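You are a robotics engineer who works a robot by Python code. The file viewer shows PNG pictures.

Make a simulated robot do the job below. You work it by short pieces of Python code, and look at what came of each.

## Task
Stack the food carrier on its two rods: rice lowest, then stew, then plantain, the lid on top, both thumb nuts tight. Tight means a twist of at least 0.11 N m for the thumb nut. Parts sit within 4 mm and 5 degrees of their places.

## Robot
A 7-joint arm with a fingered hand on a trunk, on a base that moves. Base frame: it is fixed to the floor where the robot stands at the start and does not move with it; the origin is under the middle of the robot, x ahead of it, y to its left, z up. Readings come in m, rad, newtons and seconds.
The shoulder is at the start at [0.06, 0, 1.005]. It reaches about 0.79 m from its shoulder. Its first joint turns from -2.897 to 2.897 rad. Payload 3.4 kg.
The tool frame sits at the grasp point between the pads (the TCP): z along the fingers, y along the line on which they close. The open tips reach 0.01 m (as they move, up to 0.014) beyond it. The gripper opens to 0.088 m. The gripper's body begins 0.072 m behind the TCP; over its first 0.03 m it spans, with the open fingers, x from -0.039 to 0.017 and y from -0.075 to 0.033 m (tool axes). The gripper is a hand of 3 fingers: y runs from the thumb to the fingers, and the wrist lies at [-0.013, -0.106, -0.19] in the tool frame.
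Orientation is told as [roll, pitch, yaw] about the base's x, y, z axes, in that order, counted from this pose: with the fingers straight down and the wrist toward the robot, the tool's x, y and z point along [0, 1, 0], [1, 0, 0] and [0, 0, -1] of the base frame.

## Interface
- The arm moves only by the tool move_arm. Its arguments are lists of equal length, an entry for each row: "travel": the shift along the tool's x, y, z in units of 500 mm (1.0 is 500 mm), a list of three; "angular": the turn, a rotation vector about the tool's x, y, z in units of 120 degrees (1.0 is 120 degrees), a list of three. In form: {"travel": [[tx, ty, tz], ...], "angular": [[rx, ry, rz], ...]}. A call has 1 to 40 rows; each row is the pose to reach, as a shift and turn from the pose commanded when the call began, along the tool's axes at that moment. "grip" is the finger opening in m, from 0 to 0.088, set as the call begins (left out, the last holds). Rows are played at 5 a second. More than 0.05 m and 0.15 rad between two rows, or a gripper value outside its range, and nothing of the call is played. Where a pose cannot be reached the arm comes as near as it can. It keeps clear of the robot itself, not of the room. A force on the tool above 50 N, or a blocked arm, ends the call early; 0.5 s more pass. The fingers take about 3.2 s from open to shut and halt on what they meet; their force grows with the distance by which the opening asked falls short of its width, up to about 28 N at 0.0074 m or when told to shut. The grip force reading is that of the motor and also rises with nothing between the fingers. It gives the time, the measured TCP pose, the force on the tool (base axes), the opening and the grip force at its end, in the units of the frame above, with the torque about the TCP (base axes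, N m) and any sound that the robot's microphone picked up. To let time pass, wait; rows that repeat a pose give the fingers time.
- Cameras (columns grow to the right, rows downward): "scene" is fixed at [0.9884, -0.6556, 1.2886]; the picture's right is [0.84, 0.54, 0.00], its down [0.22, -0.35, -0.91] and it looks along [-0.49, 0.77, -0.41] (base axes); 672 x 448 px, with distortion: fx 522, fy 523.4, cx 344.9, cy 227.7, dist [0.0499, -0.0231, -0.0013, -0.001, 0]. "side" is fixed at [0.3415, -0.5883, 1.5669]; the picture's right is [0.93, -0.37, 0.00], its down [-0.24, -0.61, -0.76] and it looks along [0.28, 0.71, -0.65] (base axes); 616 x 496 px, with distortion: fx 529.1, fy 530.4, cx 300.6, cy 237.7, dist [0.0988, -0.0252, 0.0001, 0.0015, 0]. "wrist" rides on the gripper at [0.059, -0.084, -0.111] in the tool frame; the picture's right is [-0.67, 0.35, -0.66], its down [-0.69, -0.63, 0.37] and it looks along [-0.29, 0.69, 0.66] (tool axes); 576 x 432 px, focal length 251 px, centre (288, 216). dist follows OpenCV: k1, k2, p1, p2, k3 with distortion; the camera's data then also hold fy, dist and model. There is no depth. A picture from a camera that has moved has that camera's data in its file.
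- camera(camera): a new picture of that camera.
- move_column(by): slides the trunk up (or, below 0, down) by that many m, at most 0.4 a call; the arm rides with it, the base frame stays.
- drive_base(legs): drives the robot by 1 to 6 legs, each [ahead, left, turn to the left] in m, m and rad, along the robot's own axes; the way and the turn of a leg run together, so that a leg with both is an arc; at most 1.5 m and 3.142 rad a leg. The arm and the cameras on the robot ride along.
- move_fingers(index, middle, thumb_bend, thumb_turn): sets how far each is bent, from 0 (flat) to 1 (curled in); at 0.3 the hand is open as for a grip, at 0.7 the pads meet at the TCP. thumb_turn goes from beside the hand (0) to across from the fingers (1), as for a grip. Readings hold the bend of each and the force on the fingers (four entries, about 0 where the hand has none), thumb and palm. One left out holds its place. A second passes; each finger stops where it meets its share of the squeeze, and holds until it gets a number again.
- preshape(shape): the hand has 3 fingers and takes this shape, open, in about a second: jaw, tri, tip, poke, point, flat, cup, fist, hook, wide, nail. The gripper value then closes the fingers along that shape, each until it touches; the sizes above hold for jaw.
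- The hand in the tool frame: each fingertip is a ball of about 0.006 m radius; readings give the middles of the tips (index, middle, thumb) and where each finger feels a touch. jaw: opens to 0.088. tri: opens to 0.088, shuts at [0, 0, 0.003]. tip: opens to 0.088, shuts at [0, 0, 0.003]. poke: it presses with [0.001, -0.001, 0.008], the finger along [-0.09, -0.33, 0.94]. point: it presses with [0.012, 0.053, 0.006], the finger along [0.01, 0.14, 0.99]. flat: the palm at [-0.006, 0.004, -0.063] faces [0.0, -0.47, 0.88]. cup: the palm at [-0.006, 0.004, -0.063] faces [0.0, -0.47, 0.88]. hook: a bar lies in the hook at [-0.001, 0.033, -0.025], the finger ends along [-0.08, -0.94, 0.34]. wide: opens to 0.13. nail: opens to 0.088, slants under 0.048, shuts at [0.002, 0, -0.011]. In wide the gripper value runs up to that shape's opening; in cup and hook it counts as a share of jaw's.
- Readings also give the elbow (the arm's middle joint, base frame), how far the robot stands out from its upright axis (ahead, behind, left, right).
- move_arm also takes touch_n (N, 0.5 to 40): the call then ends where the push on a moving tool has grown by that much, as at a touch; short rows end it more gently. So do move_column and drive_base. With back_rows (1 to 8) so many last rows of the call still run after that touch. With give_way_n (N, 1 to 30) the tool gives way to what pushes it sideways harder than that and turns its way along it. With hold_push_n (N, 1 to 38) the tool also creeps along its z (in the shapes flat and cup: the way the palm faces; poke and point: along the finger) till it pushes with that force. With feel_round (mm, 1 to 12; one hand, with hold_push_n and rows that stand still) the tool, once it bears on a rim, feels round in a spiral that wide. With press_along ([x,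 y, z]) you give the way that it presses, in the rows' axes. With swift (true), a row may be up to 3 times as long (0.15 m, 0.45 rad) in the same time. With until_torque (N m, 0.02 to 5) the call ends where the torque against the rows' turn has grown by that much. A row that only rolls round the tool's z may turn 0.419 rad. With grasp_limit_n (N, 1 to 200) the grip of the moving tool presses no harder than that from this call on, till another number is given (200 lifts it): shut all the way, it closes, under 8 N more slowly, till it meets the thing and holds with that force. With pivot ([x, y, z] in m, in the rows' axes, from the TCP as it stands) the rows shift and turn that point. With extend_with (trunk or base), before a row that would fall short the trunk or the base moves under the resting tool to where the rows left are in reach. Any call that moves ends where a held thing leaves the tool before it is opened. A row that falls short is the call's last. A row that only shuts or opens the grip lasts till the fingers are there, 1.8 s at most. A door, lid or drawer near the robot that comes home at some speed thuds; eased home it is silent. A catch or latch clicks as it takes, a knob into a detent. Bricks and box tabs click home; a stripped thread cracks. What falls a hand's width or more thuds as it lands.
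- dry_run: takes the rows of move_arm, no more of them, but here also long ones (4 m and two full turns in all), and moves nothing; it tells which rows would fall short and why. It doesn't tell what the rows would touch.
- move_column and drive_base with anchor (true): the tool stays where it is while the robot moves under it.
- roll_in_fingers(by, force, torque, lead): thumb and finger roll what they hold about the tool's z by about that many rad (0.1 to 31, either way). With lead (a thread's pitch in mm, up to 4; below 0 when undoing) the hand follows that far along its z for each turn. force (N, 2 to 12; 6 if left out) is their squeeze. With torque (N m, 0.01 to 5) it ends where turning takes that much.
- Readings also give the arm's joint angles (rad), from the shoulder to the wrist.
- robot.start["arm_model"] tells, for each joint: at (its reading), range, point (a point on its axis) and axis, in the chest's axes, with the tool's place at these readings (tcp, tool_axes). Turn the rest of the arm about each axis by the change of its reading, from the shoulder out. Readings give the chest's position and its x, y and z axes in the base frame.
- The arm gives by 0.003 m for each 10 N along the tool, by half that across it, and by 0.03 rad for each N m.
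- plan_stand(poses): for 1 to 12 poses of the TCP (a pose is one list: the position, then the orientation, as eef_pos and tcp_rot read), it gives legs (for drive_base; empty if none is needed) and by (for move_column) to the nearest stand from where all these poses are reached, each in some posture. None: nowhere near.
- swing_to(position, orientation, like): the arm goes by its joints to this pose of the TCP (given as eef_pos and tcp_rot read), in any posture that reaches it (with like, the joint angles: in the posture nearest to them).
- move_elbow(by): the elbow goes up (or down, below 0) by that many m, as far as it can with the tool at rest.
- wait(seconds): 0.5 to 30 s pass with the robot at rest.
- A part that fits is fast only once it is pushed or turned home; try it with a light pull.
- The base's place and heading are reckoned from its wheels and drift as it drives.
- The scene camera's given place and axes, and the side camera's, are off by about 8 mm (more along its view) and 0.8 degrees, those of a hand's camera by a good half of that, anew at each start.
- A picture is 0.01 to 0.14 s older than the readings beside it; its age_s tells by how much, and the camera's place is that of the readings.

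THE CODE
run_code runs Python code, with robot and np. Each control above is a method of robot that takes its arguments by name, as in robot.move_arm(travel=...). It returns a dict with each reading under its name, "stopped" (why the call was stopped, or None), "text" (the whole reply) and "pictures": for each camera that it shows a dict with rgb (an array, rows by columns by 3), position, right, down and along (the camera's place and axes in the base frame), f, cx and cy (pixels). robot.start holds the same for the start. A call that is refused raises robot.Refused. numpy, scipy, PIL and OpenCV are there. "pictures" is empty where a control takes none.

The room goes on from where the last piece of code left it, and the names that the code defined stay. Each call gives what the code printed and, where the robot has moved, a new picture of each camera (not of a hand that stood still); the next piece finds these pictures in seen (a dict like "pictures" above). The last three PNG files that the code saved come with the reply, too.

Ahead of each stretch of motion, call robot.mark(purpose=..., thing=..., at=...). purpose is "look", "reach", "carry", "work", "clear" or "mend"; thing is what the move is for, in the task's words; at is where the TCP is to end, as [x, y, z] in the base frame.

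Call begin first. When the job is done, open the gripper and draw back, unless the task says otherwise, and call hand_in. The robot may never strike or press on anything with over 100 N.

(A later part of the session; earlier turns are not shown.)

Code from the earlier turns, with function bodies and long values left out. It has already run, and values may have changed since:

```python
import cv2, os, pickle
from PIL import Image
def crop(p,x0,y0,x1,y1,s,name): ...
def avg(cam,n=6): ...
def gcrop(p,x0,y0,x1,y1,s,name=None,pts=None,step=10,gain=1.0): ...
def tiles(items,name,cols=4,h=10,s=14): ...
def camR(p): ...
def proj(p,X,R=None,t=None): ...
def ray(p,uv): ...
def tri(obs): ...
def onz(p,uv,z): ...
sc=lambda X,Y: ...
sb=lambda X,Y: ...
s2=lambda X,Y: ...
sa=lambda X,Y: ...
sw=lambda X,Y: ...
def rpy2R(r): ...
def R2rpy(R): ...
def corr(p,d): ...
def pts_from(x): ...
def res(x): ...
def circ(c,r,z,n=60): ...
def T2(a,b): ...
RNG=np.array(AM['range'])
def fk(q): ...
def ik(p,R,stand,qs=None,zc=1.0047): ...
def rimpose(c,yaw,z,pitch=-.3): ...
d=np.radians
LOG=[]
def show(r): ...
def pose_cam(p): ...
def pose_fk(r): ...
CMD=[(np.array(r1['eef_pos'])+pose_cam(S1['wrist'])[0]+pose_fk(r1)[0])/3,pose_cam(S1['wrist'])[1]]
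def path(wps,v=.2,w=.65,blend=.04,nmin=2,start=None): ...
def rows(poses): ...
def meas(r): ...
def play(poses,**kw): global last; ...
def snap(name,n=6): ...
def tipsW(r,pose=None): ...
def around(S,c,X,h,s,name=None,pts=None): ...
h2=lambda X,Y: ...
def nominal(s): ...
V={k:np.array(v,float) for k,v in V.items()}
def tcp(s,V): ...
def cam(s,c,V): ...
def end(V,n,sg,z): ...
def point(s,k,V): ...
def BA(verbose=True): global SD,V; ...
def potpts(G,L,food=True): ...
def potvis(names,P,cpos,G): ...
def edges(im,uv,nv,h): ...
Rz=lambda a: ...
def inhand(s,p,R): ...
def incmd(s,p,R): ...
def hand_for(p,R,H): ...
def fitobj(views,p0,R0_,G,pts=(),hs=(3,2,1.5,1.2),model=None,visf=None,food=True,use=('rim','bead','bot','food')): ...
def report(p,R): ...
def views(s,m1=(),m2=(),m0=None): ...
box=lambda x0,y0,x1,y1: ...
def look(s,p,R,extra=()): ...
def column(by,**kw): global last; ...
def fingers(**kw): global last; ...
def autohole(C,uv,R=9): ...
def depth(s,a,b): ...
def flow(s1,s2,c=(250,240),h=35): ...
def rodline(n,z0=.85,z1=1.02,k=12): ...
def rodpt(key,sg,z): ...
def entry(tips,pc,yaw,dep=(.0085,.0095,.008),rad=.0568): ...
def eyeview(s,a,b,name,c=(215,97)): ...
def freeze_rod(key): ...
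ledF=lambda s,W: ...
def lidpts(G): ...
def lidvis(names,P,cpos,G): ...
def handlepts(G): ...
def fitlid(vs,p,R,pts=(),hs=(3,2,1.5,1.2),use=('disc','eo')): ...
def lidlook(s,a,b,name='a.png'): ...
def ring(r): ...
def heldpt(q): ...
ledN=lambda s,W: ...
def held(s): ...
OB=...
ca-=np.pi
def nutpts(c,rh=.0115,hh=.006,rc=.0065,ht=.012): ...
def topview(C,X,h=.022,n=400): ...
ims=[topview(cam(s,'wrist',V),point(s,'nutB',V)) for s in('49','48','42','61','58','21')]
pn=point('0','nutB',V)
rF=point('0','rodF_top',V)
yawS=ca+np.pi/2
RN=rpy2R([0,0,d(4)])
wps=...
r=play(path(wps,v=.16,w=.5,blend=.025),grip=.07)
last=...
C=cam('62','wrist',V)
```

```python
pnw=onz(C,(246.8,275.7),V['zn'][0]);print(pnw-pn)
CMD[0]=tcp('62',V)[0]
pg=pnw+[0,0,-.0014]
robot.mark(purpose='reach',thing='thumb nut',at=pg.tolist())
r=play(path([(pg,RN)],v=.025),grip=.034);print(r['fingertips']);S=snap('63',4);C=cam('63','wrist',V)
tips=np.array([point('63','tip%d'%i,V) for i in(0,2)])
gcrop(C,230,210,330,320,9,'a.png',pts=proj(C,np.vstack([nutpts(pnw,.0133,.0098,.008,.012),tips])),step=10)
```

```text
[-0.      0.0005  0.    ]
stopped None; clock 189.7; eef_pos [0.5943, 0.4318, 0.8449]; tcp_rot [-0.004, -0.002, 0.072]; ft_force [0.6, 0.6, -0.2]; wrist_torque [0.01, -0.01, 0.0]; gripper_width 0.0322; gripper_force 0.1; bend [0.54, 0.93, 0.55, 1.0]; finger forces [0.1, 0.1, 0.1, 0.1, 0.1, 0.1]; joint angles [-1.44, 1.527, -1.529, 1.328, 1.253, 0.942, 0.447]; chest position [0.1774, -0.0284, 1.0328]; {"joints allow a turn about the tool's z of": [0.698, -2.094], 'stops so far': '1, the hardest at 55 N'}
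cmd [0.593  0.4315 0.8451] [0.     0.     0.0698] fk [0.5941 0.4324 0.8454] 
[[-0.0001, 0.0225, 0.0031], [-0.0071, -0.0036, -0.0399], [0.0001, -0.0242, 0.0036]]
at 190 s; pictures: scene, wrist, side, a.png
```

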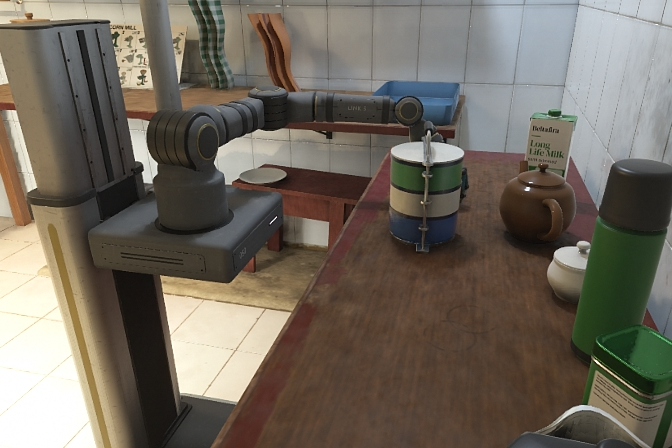

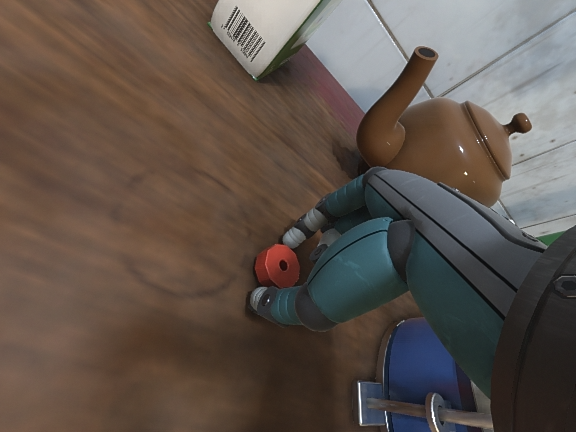

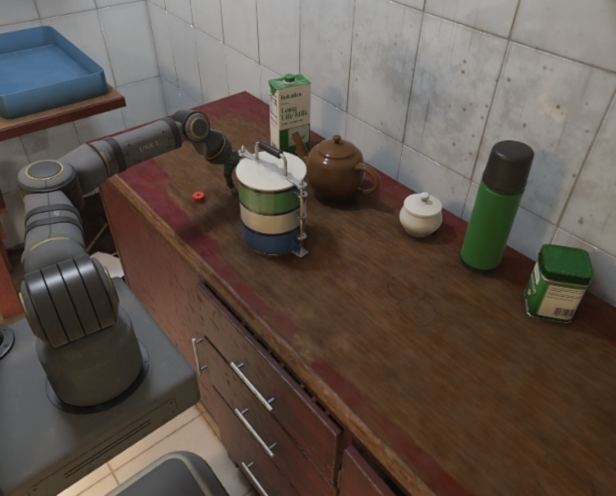

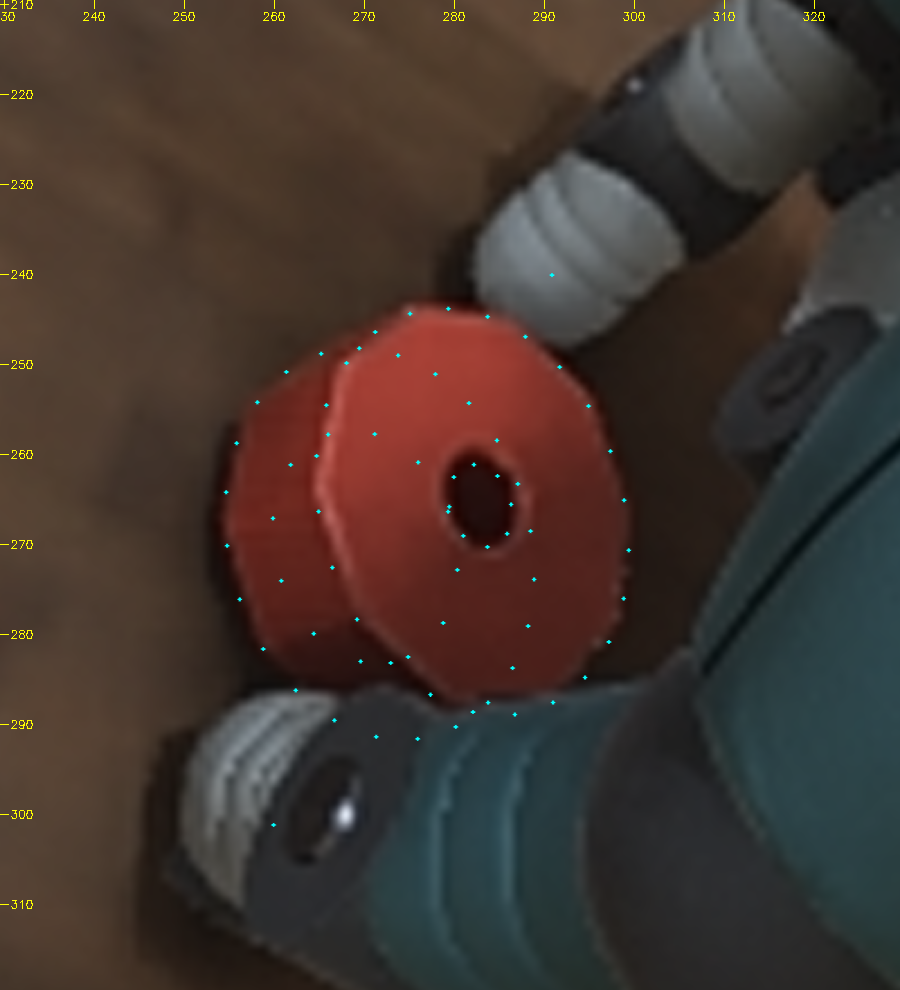

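```python
r=play([(CMD[0],CMD[1])],grip=.0215);print(r['fingertips']);S=snap('64',6)
GN=dict(r=.0135,h=.0098,rh=.0032,ht=.012)
def nutmodel(G):
    out=[];an=np.arange(11)*np.pi/5+np.pi/10;Vx=np.stack([G['r']*np.cos(an),G['r']*np.sin(an),0*an],1)
    for i in range(10):
        e=Vx[i+1]-Vx[i];t=e/np.linalg.norm(e)
        for f in(.15,.33,.5,.67,.85):
            out.append(('top',Vx[i]+f*e,t));out.append(('low',Vx[i]+f*e-[0,0,G['h']],t))
        for f in(.25,.5,.75): out.append(('vert',Vx[i]-[0,0,G['h']*f],np.array([0,0,1.])))
    for a_ in np.linspace(0,2*np.pi,20,endpoint=False): out.append(('hole',G['rh']*np.array([np.cos(a_),np.sin(a_),0]),np.array([-np.sin(a_),np.cos(a_),0])))
    return np.array([o[0] for o in out]),np.array([o[1] for o in out]),np.array([o[2] for o in out])
def nutvis(names,P,cpos,G):
    dv=cpos-P;dv[:,2]=0;dv/=np.linalg.norm(dv,axis=1)[:,None];rad=P[:,:2]/np.linalg.norm(P[:,:2],axis=1)[:,None];fr=(rad*dv[:,:2]).sum(1)
    return np.where(names=='low',fr>.25,np.where(names=='vert',fr>-.25,True))
def fitnut(vs,p,R,pts=(),hs=(2.5,2,1.5,1.2),use=('top','low','vert','hole')): return fitobj(vs,p,R,GN,pts=pts,hs=hs,model=nutmodel,visf=nutvis,use=use)
TH63=[(240,290),(255,285),(275,284),(280,286),(300,283),(310,280),(330,330),(240,330)]
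vs=views('63',[],[],[TH63]);a3,b3,ov=fitnut(vs[:1],pnw,Rz(d(4)))
im1=gcrop(vs[0][0],245,225,315,305,9,pts=ov[0],step=10,gain=1.4)
im2=gcrop(S['wrist'],245,225,315,305,9,pts=ov[0],step=10,gain=1.4)
Image.fromarray(np.hstack([im1,im2])).save('a.png')
```

```text
stopped None; clock 191.1; eef_pos [0.5943, 0.4317, 0.8448]; tcp_rot [-0.004, -0.002, 0.072]; ft_force [-0.2, -0.2, -0.4]; wrist_torque [0.06, 0.01, -0.01]; gripper_width 0.0224; gripper_force 8.9; bend [0.61, 0.98, 0.6, 1.0]; finger forces [9.9, 0.0, 0.0, 0.0, 10.0, 0.1]; joint angles [-1.44, 1.527, -1.529, 1.33, 1.253, 0.942, 0.447]; chest position [0.1773, -0.0284, 1.0328]; {'mean force': [-0.16, -0.15, -0.11], 'touch': [[0.001, 0.0129, 0.0035], None, [-0.0006, -0.0118, 0.0023]], "joints allow a turn about the tool's z of": [0.698, -2.094], 'stops so far': '1, the hardest at 55 N'}
cmd [0.593  0.4315 0.8451] [0.     0.     0.0698] fk [0.5944 0.4316 0.8454] 
[[0.0001, 0.0161, 0.0032], [-0.007, -0.003, -0.0459], [-0.0002, -0.0158, 0.002]]
n [80] med 0.1 p [0.5929 0.432  0.8471] rpy deg [-0.34  0.18  3.9 ] pt res []
at 191 s; pictures: scene, wrist, side, a.png
```

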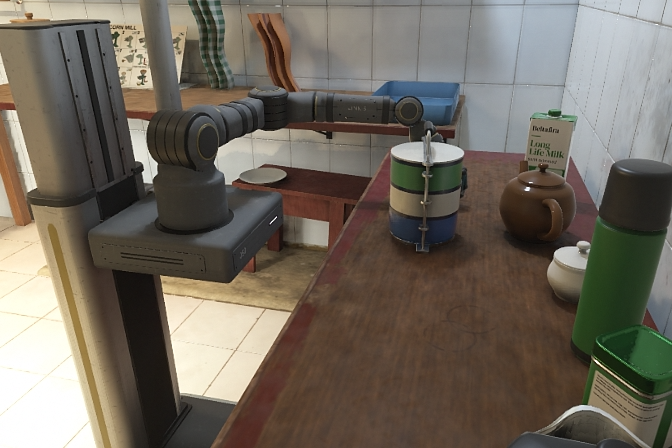

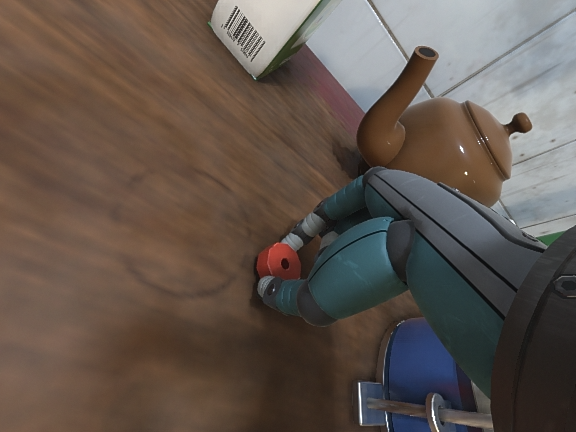

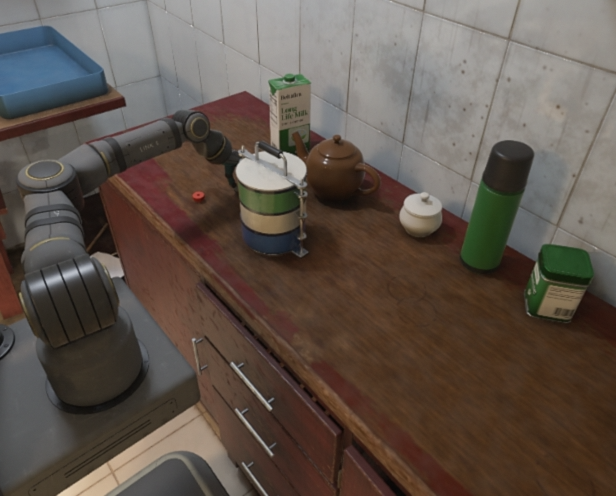

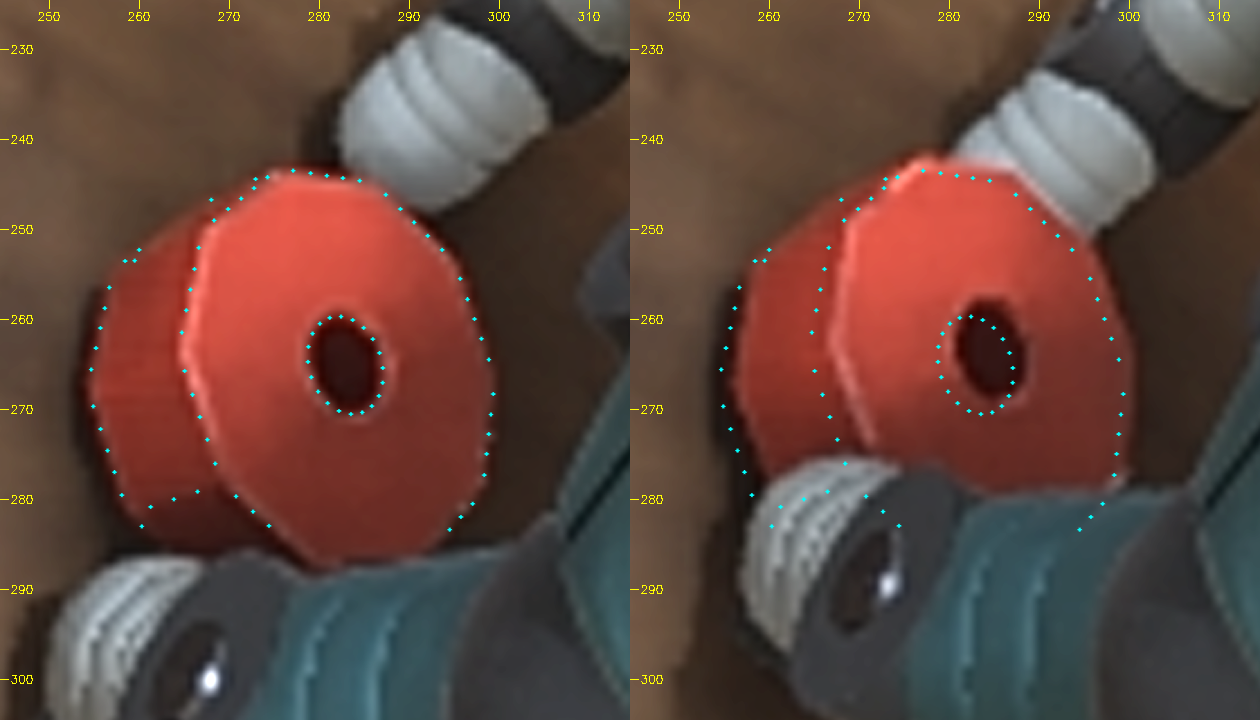

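```python
TH=[(245,283),(258,276),(268,273),(282,275),(286,277),(300,277),(310,274),(330,330),(240,330)]
vs=views('64',[],[],[TH]);a,b,ov=fitnut(vs[:1],a3+[.0015,0,.0003],b3)
HI=inhand('64',a,b);print(HI[0]);CMD[0]=tcp('64',V)[0]
RS=rpy2R([0,0,yawS]);tgt=rF+[0,0,GN['ht']+.005]-RS@HI[0]
robot.mark(purpose='carry',thing='thumb nut',at=(tgt-[0,0,.006]).tolist())
wps=[(CMD[0]+[0,0,.05],RN),((.589,.415,1.045),rpy2R([0,0,d(10)])),(tgt+[0,0,.016],RS),(tgt,RS)]
r=play(path(wps,v=.13,w=.45,blend=.016));print(r['fingertips']);S=snap('65',6)
def nutlook(s,a,b,n,name='a.png'):
    ims=[];tp=point(s,'rod%s_top'%n,V)
    for k,h in((0,36),(1,12),(2,12)):
        C=views(s)[k][0];u,v=proj(C,(a+tp)/2-[0,0,.003]).round().astype(int)
        nm,P,T=nutmodel(GN);P=a+P[nutvis(nm,P,b.T@(C['position']-a),GN)][::1 if k==0 else 3]@b.T
        Q=np.vstack([P,tp+ring(.003)[::2]-[0,0,.001],tp+ring(.0098)-[0,0,.013],rodline(n,1.0075,tp[2],6)])
        ims.append(np.vstack([gcrop(C,u-h,v-h,u+h,v+h,216//h,pts=q,step=10 if k==0 else 5,gain=1.15) for q in(proj(C,Q),None)]))
    Image.fromarray(np.hstack(ims)).save(name)
vs=views('65',[],[],[TH]);a,b=held('65');a,b,ov=fitnut(vs[:1],a,b);print(inhand('65',a,b)[0],'nut bottom - rod tip',(a-b[:,2]*GN['ht']-rF)*1000)
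nutlook('65',a,b,'F')
```

```text
n [69] med 0.14 p [0.5939 0.4317 0.8479] rpy deg [0.13 2.05 5.31] pt res []
[-0.      0.0002 -0.003 ]
stopped None; clock 194.7; eef_pos [0.5715, 0.3224, 1.0338]; tcp_rot [0.0, -0.007, 0.434]; ft_force [0.7, 1.5, 2.5]; wrist_torque [-0.02, -0.03, -0.01]; gripper_width 0.0215; gripper_force 2.0; bend [0.6, 0.99, 0.6, 1.0]; finger forces [3.8, 0.0, 0.1, 0.1, 3.4, 0.0]; joint angles [-1.667, 1.026, -1.806, 1.782, 1.215, 1.045, -0.375]; chest position [0.1765, -0.0291, 1.0355]; {'touch': [[-0.0001, 0.0115, 0.0032], None, [0.0003, -0.0126, 0.0024]], "joints allow a turn about the tool's z of": [1.745, -2.094], 'stops so far': '1, the hardest at 55 N'}
cmd [0.5729 0.3227 1.0342] [0.     0.     0.4344] fk [0.5714 0.3216 1.0336] 
[[0.0003, 0.016, 0.003], [-0.0074, -0.0021, -0.0468], [-0.0006, -0.0162, 0.0022]]
n [67] med 0.1 p [0.571  0.3215 1.0366] rpy deg [ 1.95  0.65 26.75] pt res []
[-0.     -0.0002 -0.0025] nut bottom - rod tip [-2.4758 -0.9614  4.4624]
at 195 s; pictures: scene, wrist, side, a.png
```

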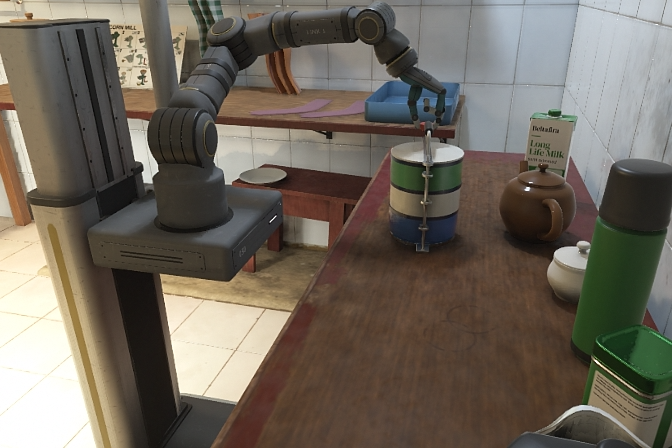

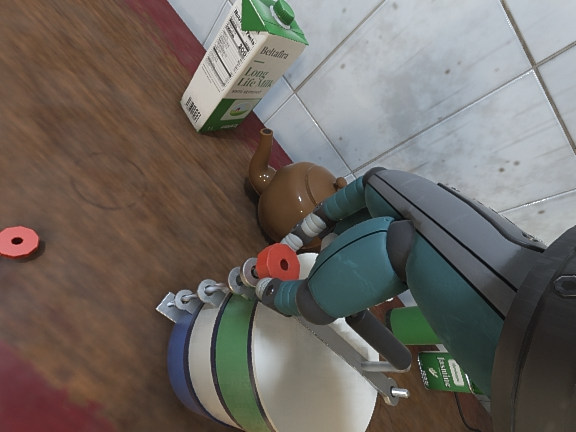

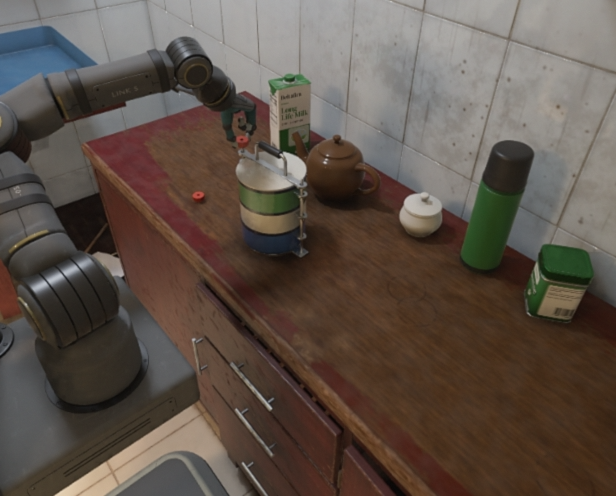

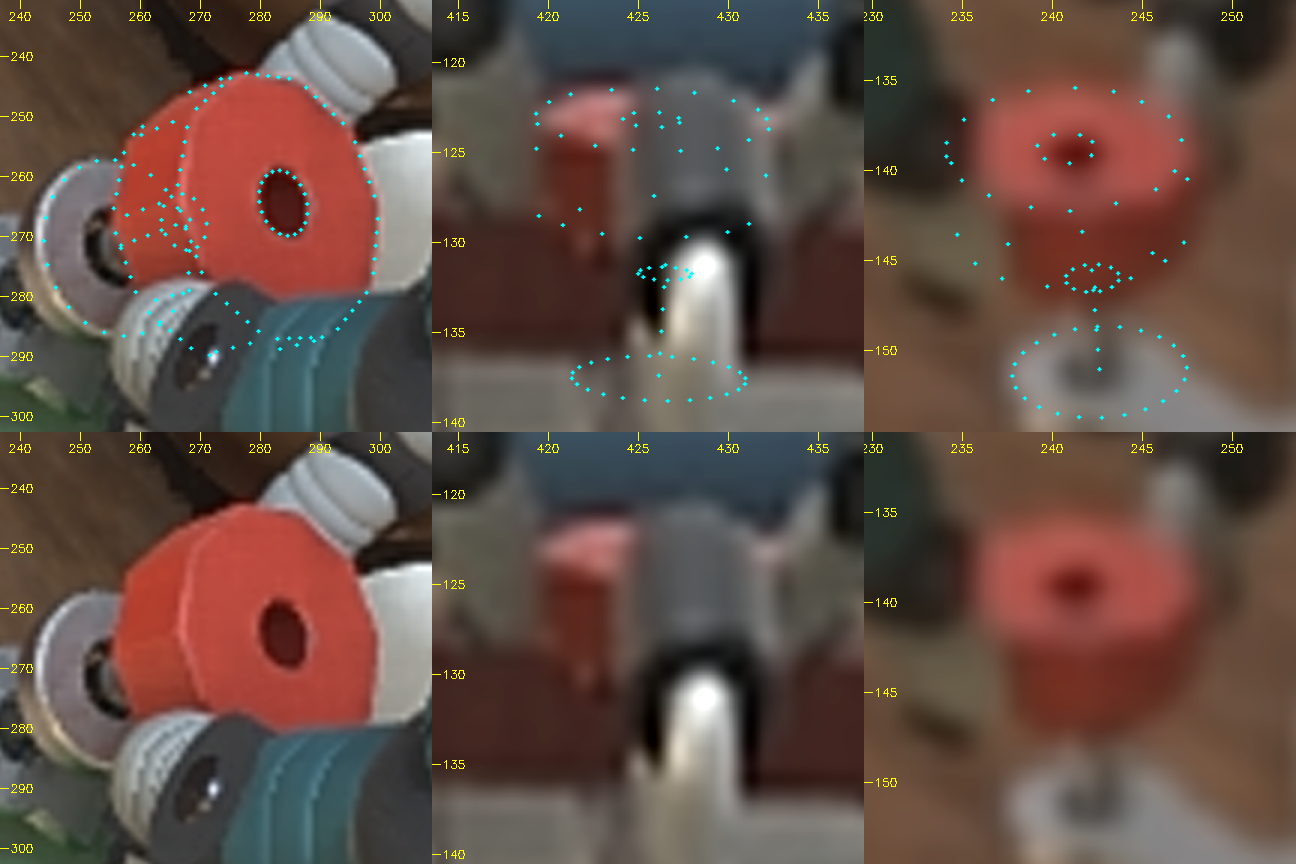

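```python
its=[]
for s,c,k in(('65','wrist','rodN_top'),('65','wrist','rodF_bot'),('65','wrist','nutA'),('62','wrist','rodF_bot'),('65','scene','rodN_top'),('65','side','rodN_top'),('64','side','rodF_top'),('64','scene','rodF_top')):
    C=cam(s,c,V);uv=proj(C,point(s,k,V));print(s,c,k,uv.round(2));its.append((C,*uv))
tiles(its,'a.png',cols=4,h=10,s=16)
C=cam('65','wrist',V)
ims=[topview(C,point('65','nutA',V)),topview(C,end(V,'rod',1,1.0075)),topview(C,end(V,'rod',-1,1.0075))]
for im in ims[1:]: cv2.circle(im,(200,200),int(.0098/.022*200),(0,255,255),1);cv2.circle(im,(200,200),int(.0043/.022*200),(0,255,255),1)
ims2=[]
for s,n in(('3','nutB'),('4','nutB'),('2','nutB')):
    C=cam(s,'wrist',V);X=point(s,n,V);u,v=proj(C,X-[0,0,.006]).round().astype(int);h=20
    ims2.append(gcrop(C,u-h,v-h,u+h,v+h,200//h,pts=proj(C,nutpts(X,.0133,.0098,.0085,.015)),step=10,gain=1.6))
Image.fromarray(np.vstack([np.hstack(ims),np.hstack(ims2)])).save('b.png')
```

```text
65 wrist rodN_top [407.02 393.02]
65 wrist rodF_bot [169.35 304.  ]
65 wrist nutA [ 17.01 241.1 ]
62 wrist rodF_bot [324.68 393.99]
65 scene rodN_top [428.   154.85]
65 side rodN_top [301.55 178.14]
64 side rodF_top [242.16 145.52]
64 scene rodF_top [426.47 131.22]
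at 195 s; pictures: a.png, b.png
```

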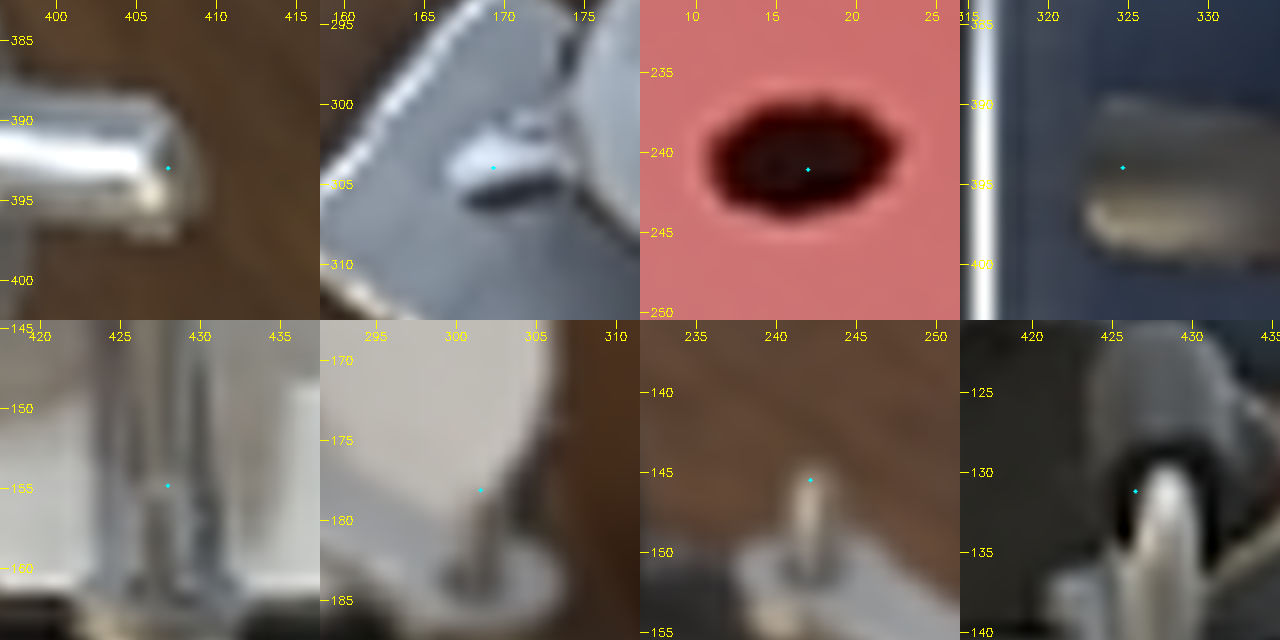

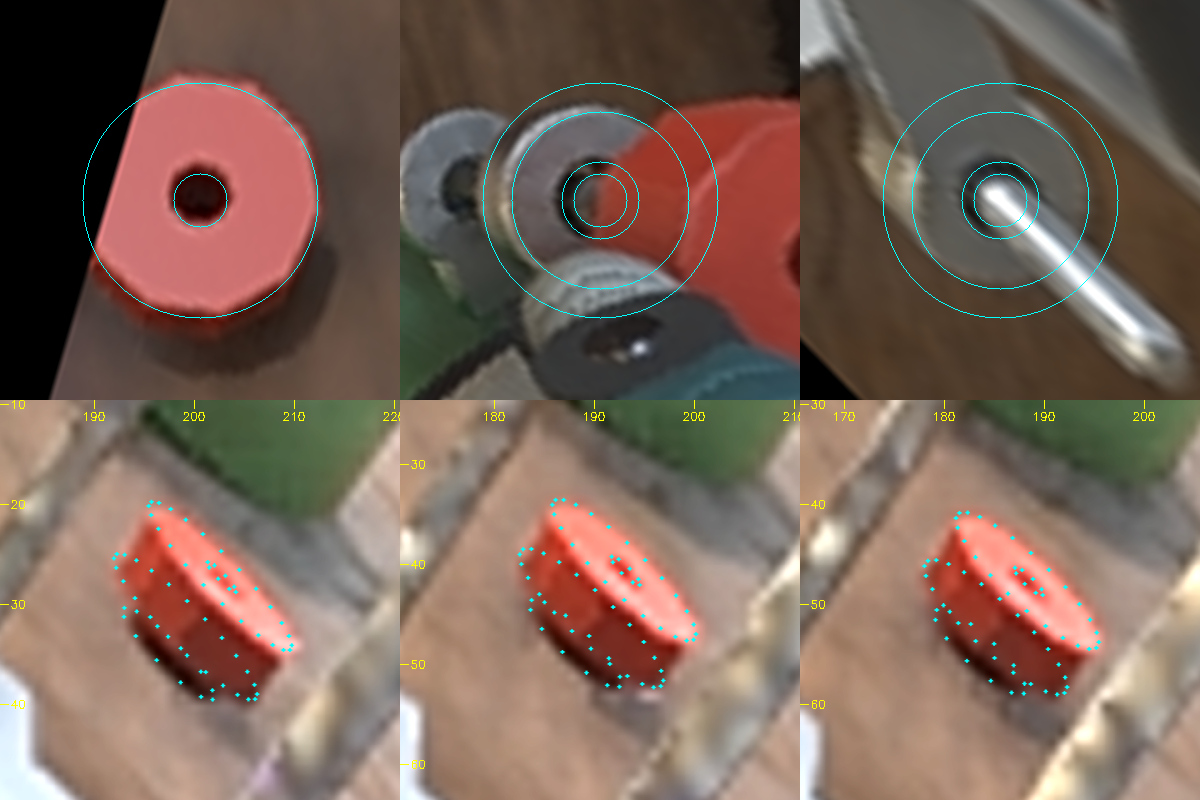

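```python
GN['ht']=.015
HI=inhand('65',a,b);nk=heldpt(HI[0].copy())
OB+=[('65','wrist','rodN_top',(407.7,393.0),.4),('65','wrist','rodF_bot',(169.3,304.0),.5),('65','wrist','nutA',(16.6,240.3),.3),('65','wrist',lambda s,W:end(W,'rod',1,1.0075),tuple(proj(cam('65','wrist',V),end(V,'rod',1,1.0075)+[-.0004,.0003,0])),.5),('65','side',nk,(241.2,138.9),.2),('64','side','rodF_top',(242.1,145.5),.2)]
BA(False);print(V['rod'],V['T65'],V['nutA']);cx,cy,ca=V['rod'];ca-=np.pi;rF=point('0','rodF_top',V);rN=point('0','rodN_top',V)
a,b=held('65');off=a-b[:,2]*GN['ht']*.7-rF;print('off',off*1000)
p_=CMD[0]-[off[0],off[1],0]
robot.mark(purpose='carry',thing='thumb nut',at=(p_-[0,0,.003]).tolist())
r=play([((CMD[0]+p_)/2,CMD[1]),(p_,CMD[1]),(p_,CMD[1])]+[(p_-[0,0,z],CMD[1]) for z in(.0007,.0014,.0021,.0025,.0025,.0025,.0025)]);print(r['fingertips']);S=snap('66',6)
vs=views('66',[],[],[TH]);a,b=held('66');a,b,ov=fitnut(vs[:1],a,b);print(inhand('66',a,b)[0],'nut bottom - rod tip',(a-b[:,2]*GN['ht']-rF)*1000)
nutlook('66',a,b,'F')
```

```text
chi2 96.14842775282565 456
[0.608  0.2474 2.0057] [ 0.0003 -0.0003 -0.0003  0.0003  0.0004 -0.    ] [0.4868 0.4341]
off [-1.9503 -1.2853  5.4925]
stopped None; clock 197.3; eef_pos [0.5738, 0.3241, 1.0298]; tcp_rot [0.001, -0.005, 0.431]; ft_force [0.3, -0.5, 0.1]; wrist_torque [-0.01, 0.02, -0.01]; gripper_width 0.0215; gripper_force 0.8; bend [0.6, 0.96, 0.61, 1.0]; finger forces [1.3, 0.1, 0.0, 0.0, 1.8, 0.0]; joint angles [-1.656, 1.028, -1.792, 1.775, 1.218, 1.038, -0.374]; chest position [0.1765, -0.0291, 1.0354]; {'mean force': [-0.53, -0.52, 0.42], 'touch': [[-0.0004, 0.0122, 0.0027], None, [0.0003, -0.0132, 0.003]], "joints allow a turn about the tool's z of": [1.745, -2.094], 'stops so far': '1, the hardest at 55 N'}
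cmd [0.5749 0.324  1.0317] [0.     0.     0.4344] fk [0.5738 0.3232 1.0302] 
[[-0.0003, 0.0172, 0.0024], [-0.0063, -0.0035, -0.0442], [0.0005, -0.0178, 0.0028]]
n [70] med 0.1 p [0.5727 0.3227 1.0327] rpy deg [ 0.89  1.25 27.24] pt res []
[-0.0003 -0.0005 -0.002 ] nut bottom - rod tip [-0.6972 -0.0214 -2.5843]
at 197 s; pictures: scene, wrist, side, a.png
```

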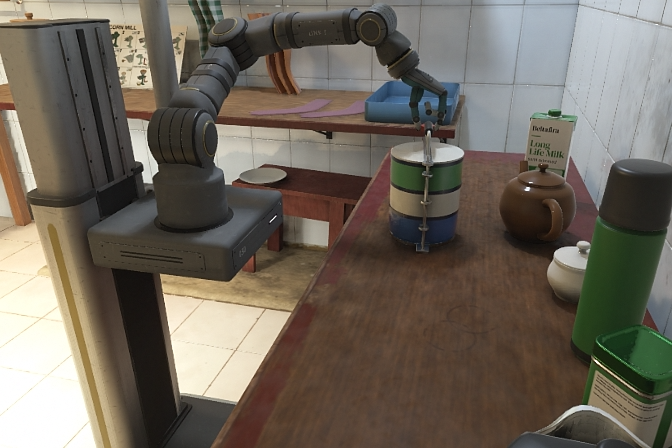

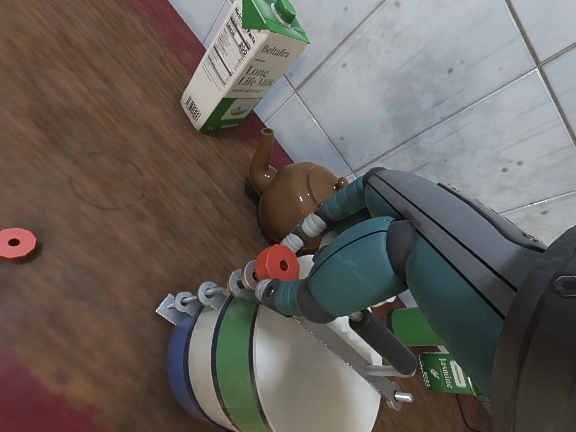

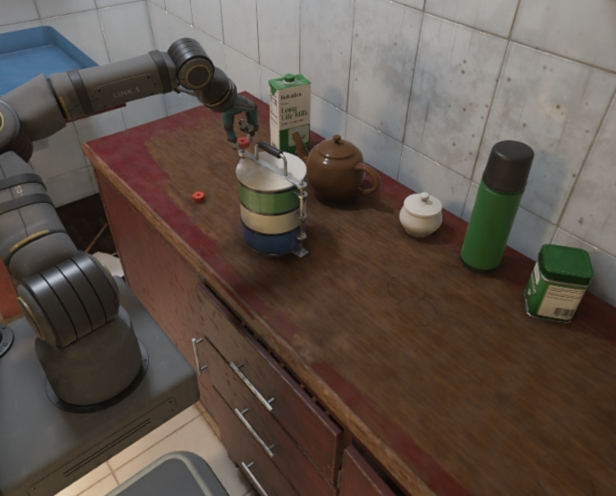

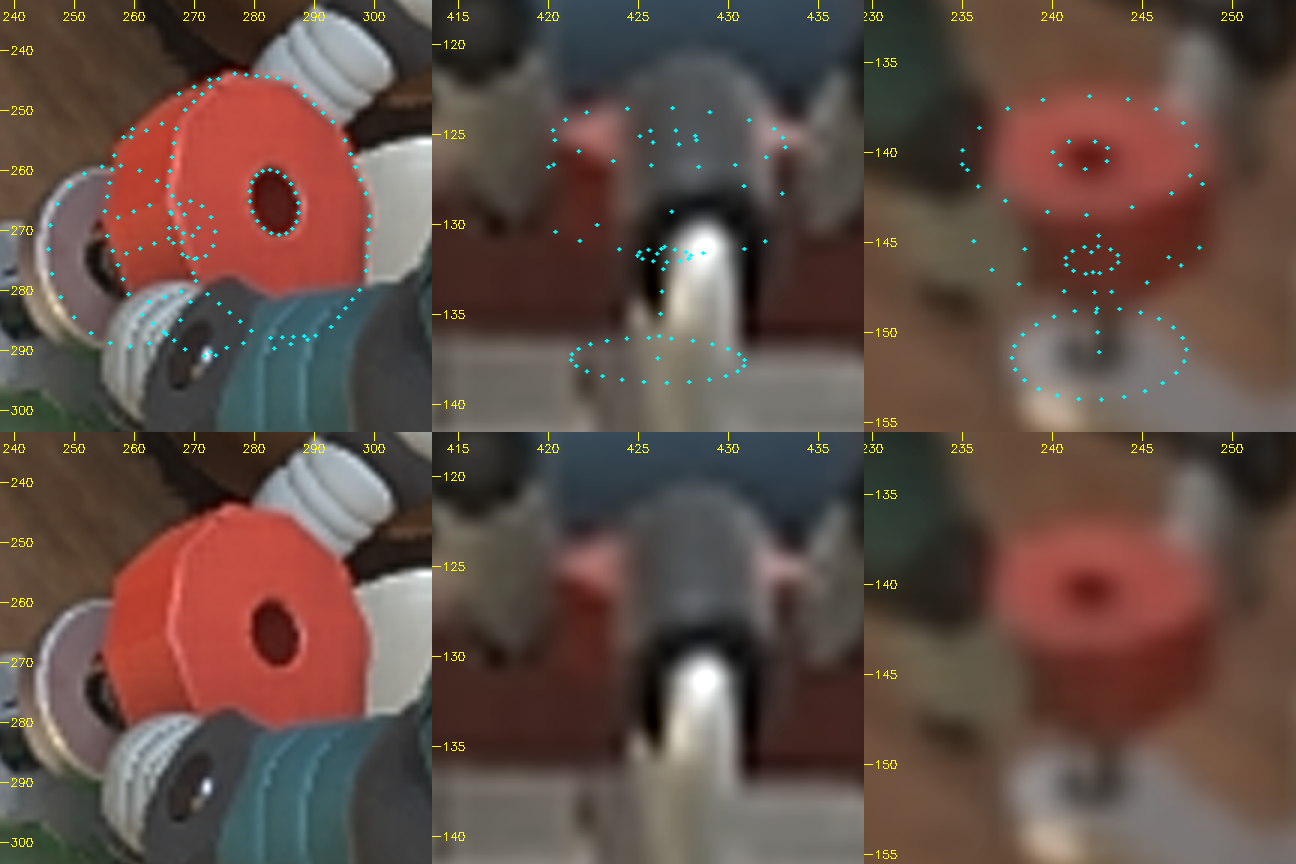

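```python
robot.mark(purpose='work',thing='thumb nut',at=(CMD[0]-[0,0,.002]).tolist())
p_=CMD[0]+[-.0002,-.0003,0]
r=play([(p_,CMD[1])]*8,grip=.018,hold_push_n=2.0);print(r['text']);S=snap('67',6)
vs=views('67',[],[],[TH]);a,b=held('67');a,b,ov=fitnut(vs[:1],a,b);print(inhand('67',a,b)[0],'nut bottom - rod tip',(a-b[:,2]*GN['ht']-rF)*1000)
nutlook('67',a,b,'F')
```

```text
stopped None; clock 201.2; eef_pos [0.5738, 0.3223, 1.0243]; tcp_rot [0.001, -0.007, 0.431]; ft_force [-0.3, -1.3, 1.8]; wrist_torque [-0.04, -0.01, 0.0]; gripper_width 0.0201; gripper_force 7.6; bend [0.61, 1.0, 0.61, 1.0]; finger forces [8.0, 0.0, 0.1, 0.0, 8.2, 0.0]; joint angles [-1.663, 1.031, -1.784, 1.792, 1.227, 1.021, -0.38]; chest position [0.1764, -0.0293, 1.0354]; {'mean force': [-0.2, -0.98, 2.05], 'touch': [[-0.0001, 0.011, 0.0035], None, [0.0001, -0.0131, 0.0027]], "joints allow a turn about the tool's z of": [1.745, -2.269], 'stops so far': '1, the hardest at 55 N'}
cmd [0.5747 0.3237 1.0317] [0.     0.     0.4344] fk [0.5734 0.3228 1.0251] 
clock: 201.2
eef_pos: [0.5738, 0.3223, 1.0243]
tcp_rot: [0.001, -0.007, 0.431]
ft_force: [-0.3, -1.3, 1.8]
mean force: [-0.2, -0.98, 2.05]
wrist_torque: [-0.04, -0.01, 0.0]
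gripper_width: 0.0201
gripper_force: 7.6
shape: tip
bend: [0.61, 1.0, 0.61, 1.0]
finger forces: [8.0, 0.0, 0.1, 0.0, 8.2, 0.0]
fingertips: [[-0.0007, 0.0153, 0.0033], [-0.0079, -0.0011, -0.0492], [0.0004, -0.0177, 0.0028]]
touch: [[-0.0001, 0.011, 0.0035], -, [0.0001, -0.0131, 0.0027]]
joint angles: [-1.663, 1.031, -1.784, 1.792, 1.227, 1.021, -0.38]
elbow: [0.1778, 0.205, 1.1753]
joints allow a turn about the tool's z of: [1.745, -2.269]
trunk travel left (down, up): [-0.509, 0.081]
robot x, y, heading: [0.1783, -0.0308, 0.315]
stands out: [0.522, 0.271, 0.293, 0.276]
chest position: [0.1764, -0.0293, 1.0354]
chest axes: [[0.9507, 0.31, 0.0006], [-0.31, 0.9507, -0.001], [-0.0009, 0.0007, 1.0]]
stops so far: 1, the hardest at 55 N
n [66] med 0.13 p [0.5723 0.3226 1.0281] rpy deg [ 0.25  1.17 26.19] pt res []
[ 0.0002 -0.0008 -0.0034] nut bottom - rod tip [-1.0029 -0.2631 -7.2304]
at 201 s; pictures: scene, wrist, side, a.png
```

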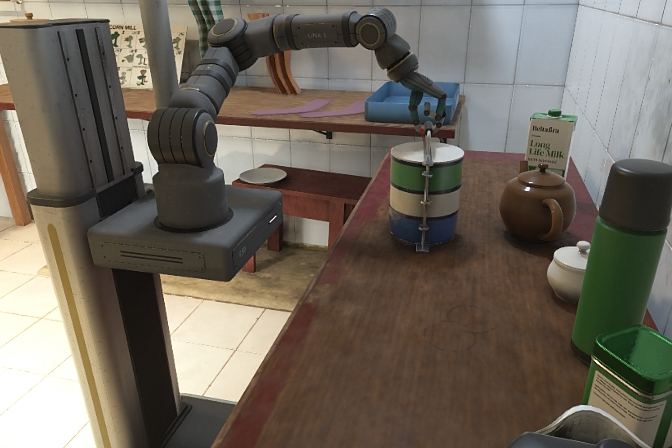

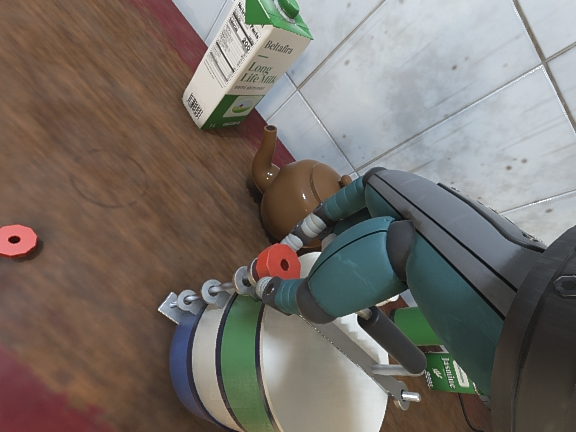

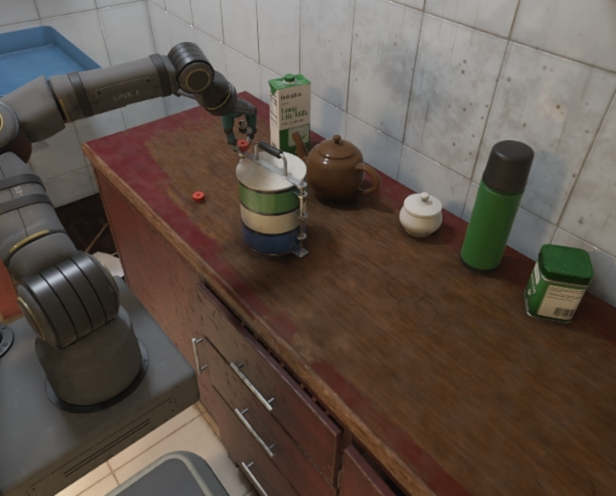

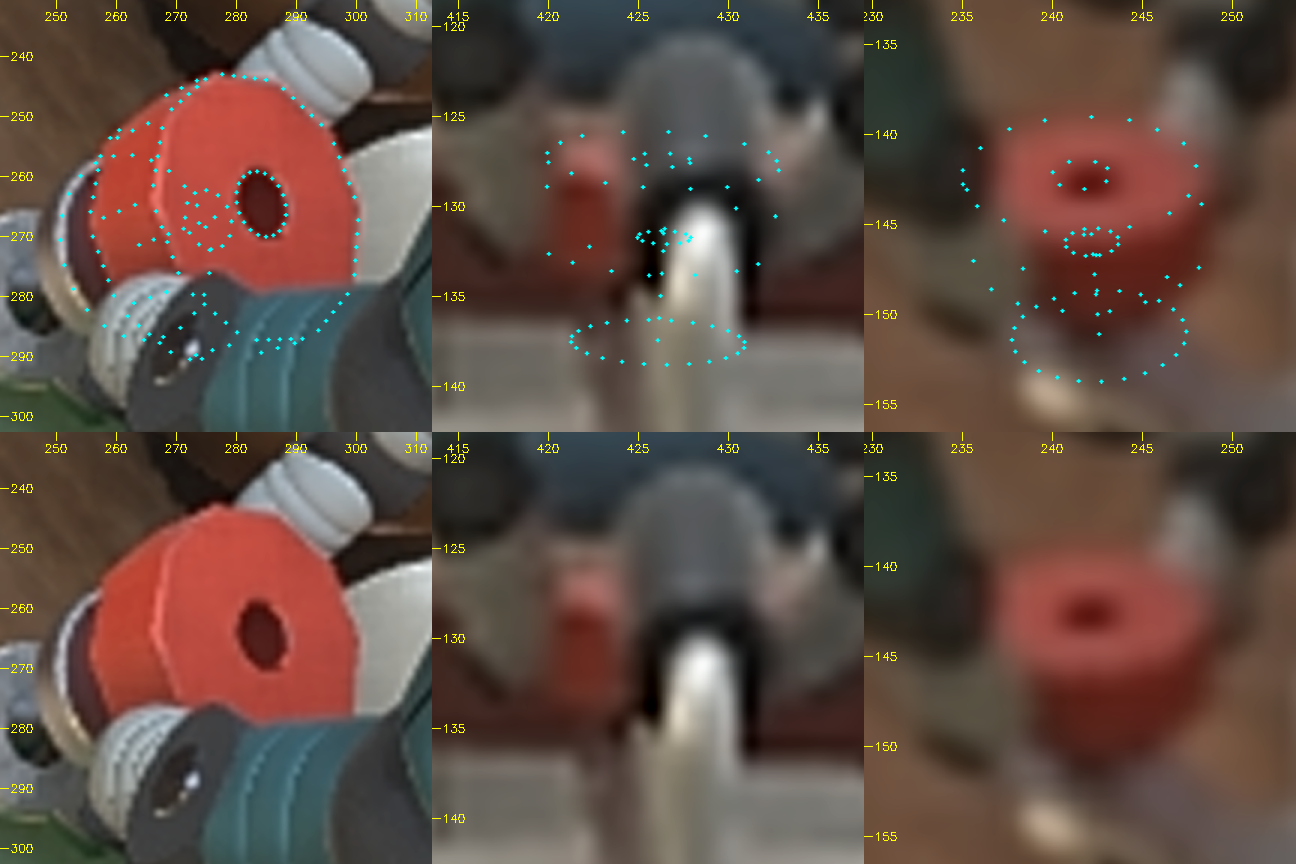

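```python
robot.mark(purpose='work',thing='thumb nut',at=(rF+[0,0,-.001]).tolist())
r=robot.roll_in_fingers(by=6.3,lead=1.0,torque=0.14);last=r;LOG.append({k:v for k,v in r.items() if k!='pictures'});print(r['text']);S=snap('68',6)
def nutfit(s,n,z,mask=None):
    vs=views(s,[],[],[mask or TH]);tp=point(s,'rod%s_top'%n,V);best=None
    import io,contextlib
    for yd in range(0,36,6):
        buf=io.StringIO()
        with contextlib.redirect_stdout(buf): a,b,ov=fitnut(vs[:1],[tp[0]-.0005,tp[1],z],Rz(d(yd)),hs=(3,2,1.5,1.2))
        med=float(buf.getvalue().split('med')[1].split()[0])/len(ov[0])
        if best is None or med<best[0]: best=(med,a,b,buf.getvalue())
    print(best[3]);a,b=best[1:3];print('in hand',inhand(s,a,b)[0],'nut top - rod tip',(a-tp)*1000);return a,b
a,b=nutfit('68','F',1.027);nutlook('68',a,b,'F')
```

```text
clock: 221.7
eef_pos: [0.5741, 0.3251, 1.0252]
tcp_rot: [0.0, -0.004, 0.433]
ft_force: [0.2, 0.7, -0.7]
wrist_torque: [0.03, 0.01, -0.01]
gripper_width: 0.027
gripper_force: 0.2
shape: tip
bend: [0.58, 0.95, 0.61, 1.0]
finger forces: [0.1, 0.0, 0.0, 0.0, 0.2, 0.0]
fingertips: [[0.0064, 0.0193, 0.003], [-0.0083, -0.0023, -0.0423], [-0.006, -0.0199, 0.0027]]
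joint angles: [-1.662, 1.033, -1.778, 1.794, 1.229, 1.019, -0.382]
elbow: [0.1773, 0.205, 1.1768]
trunk travel left (down, up): [-0.509, 0.081]
robot x, y, heading: [0.1783, -0.0308, 0.315]
stands out: [0.526, 0.271, 0.293, 0.276]
chest position: [0.1765, -0.0291, 1.0354]
chest axes: [[0.9507, 0.31, 0.0005], [-0.31, 0.9507, -0.0012], [-0.0008, 0.001, 1.0]]
stops so far: 1, the hardest at 55 N
fingers rolled: 6.283
strokes: 10
n [65] med 0.1 p [0.5724 0.3234 1.0262] rpy deg [ 0.4  -0.22  2.87] pt res []

in hand [-0.0004 -0.001  -0.0029] nut top - rod tip [-0.6432  0.6054  5.8789]
at 222 s; pictures: scene, wrist, side, a.png
```

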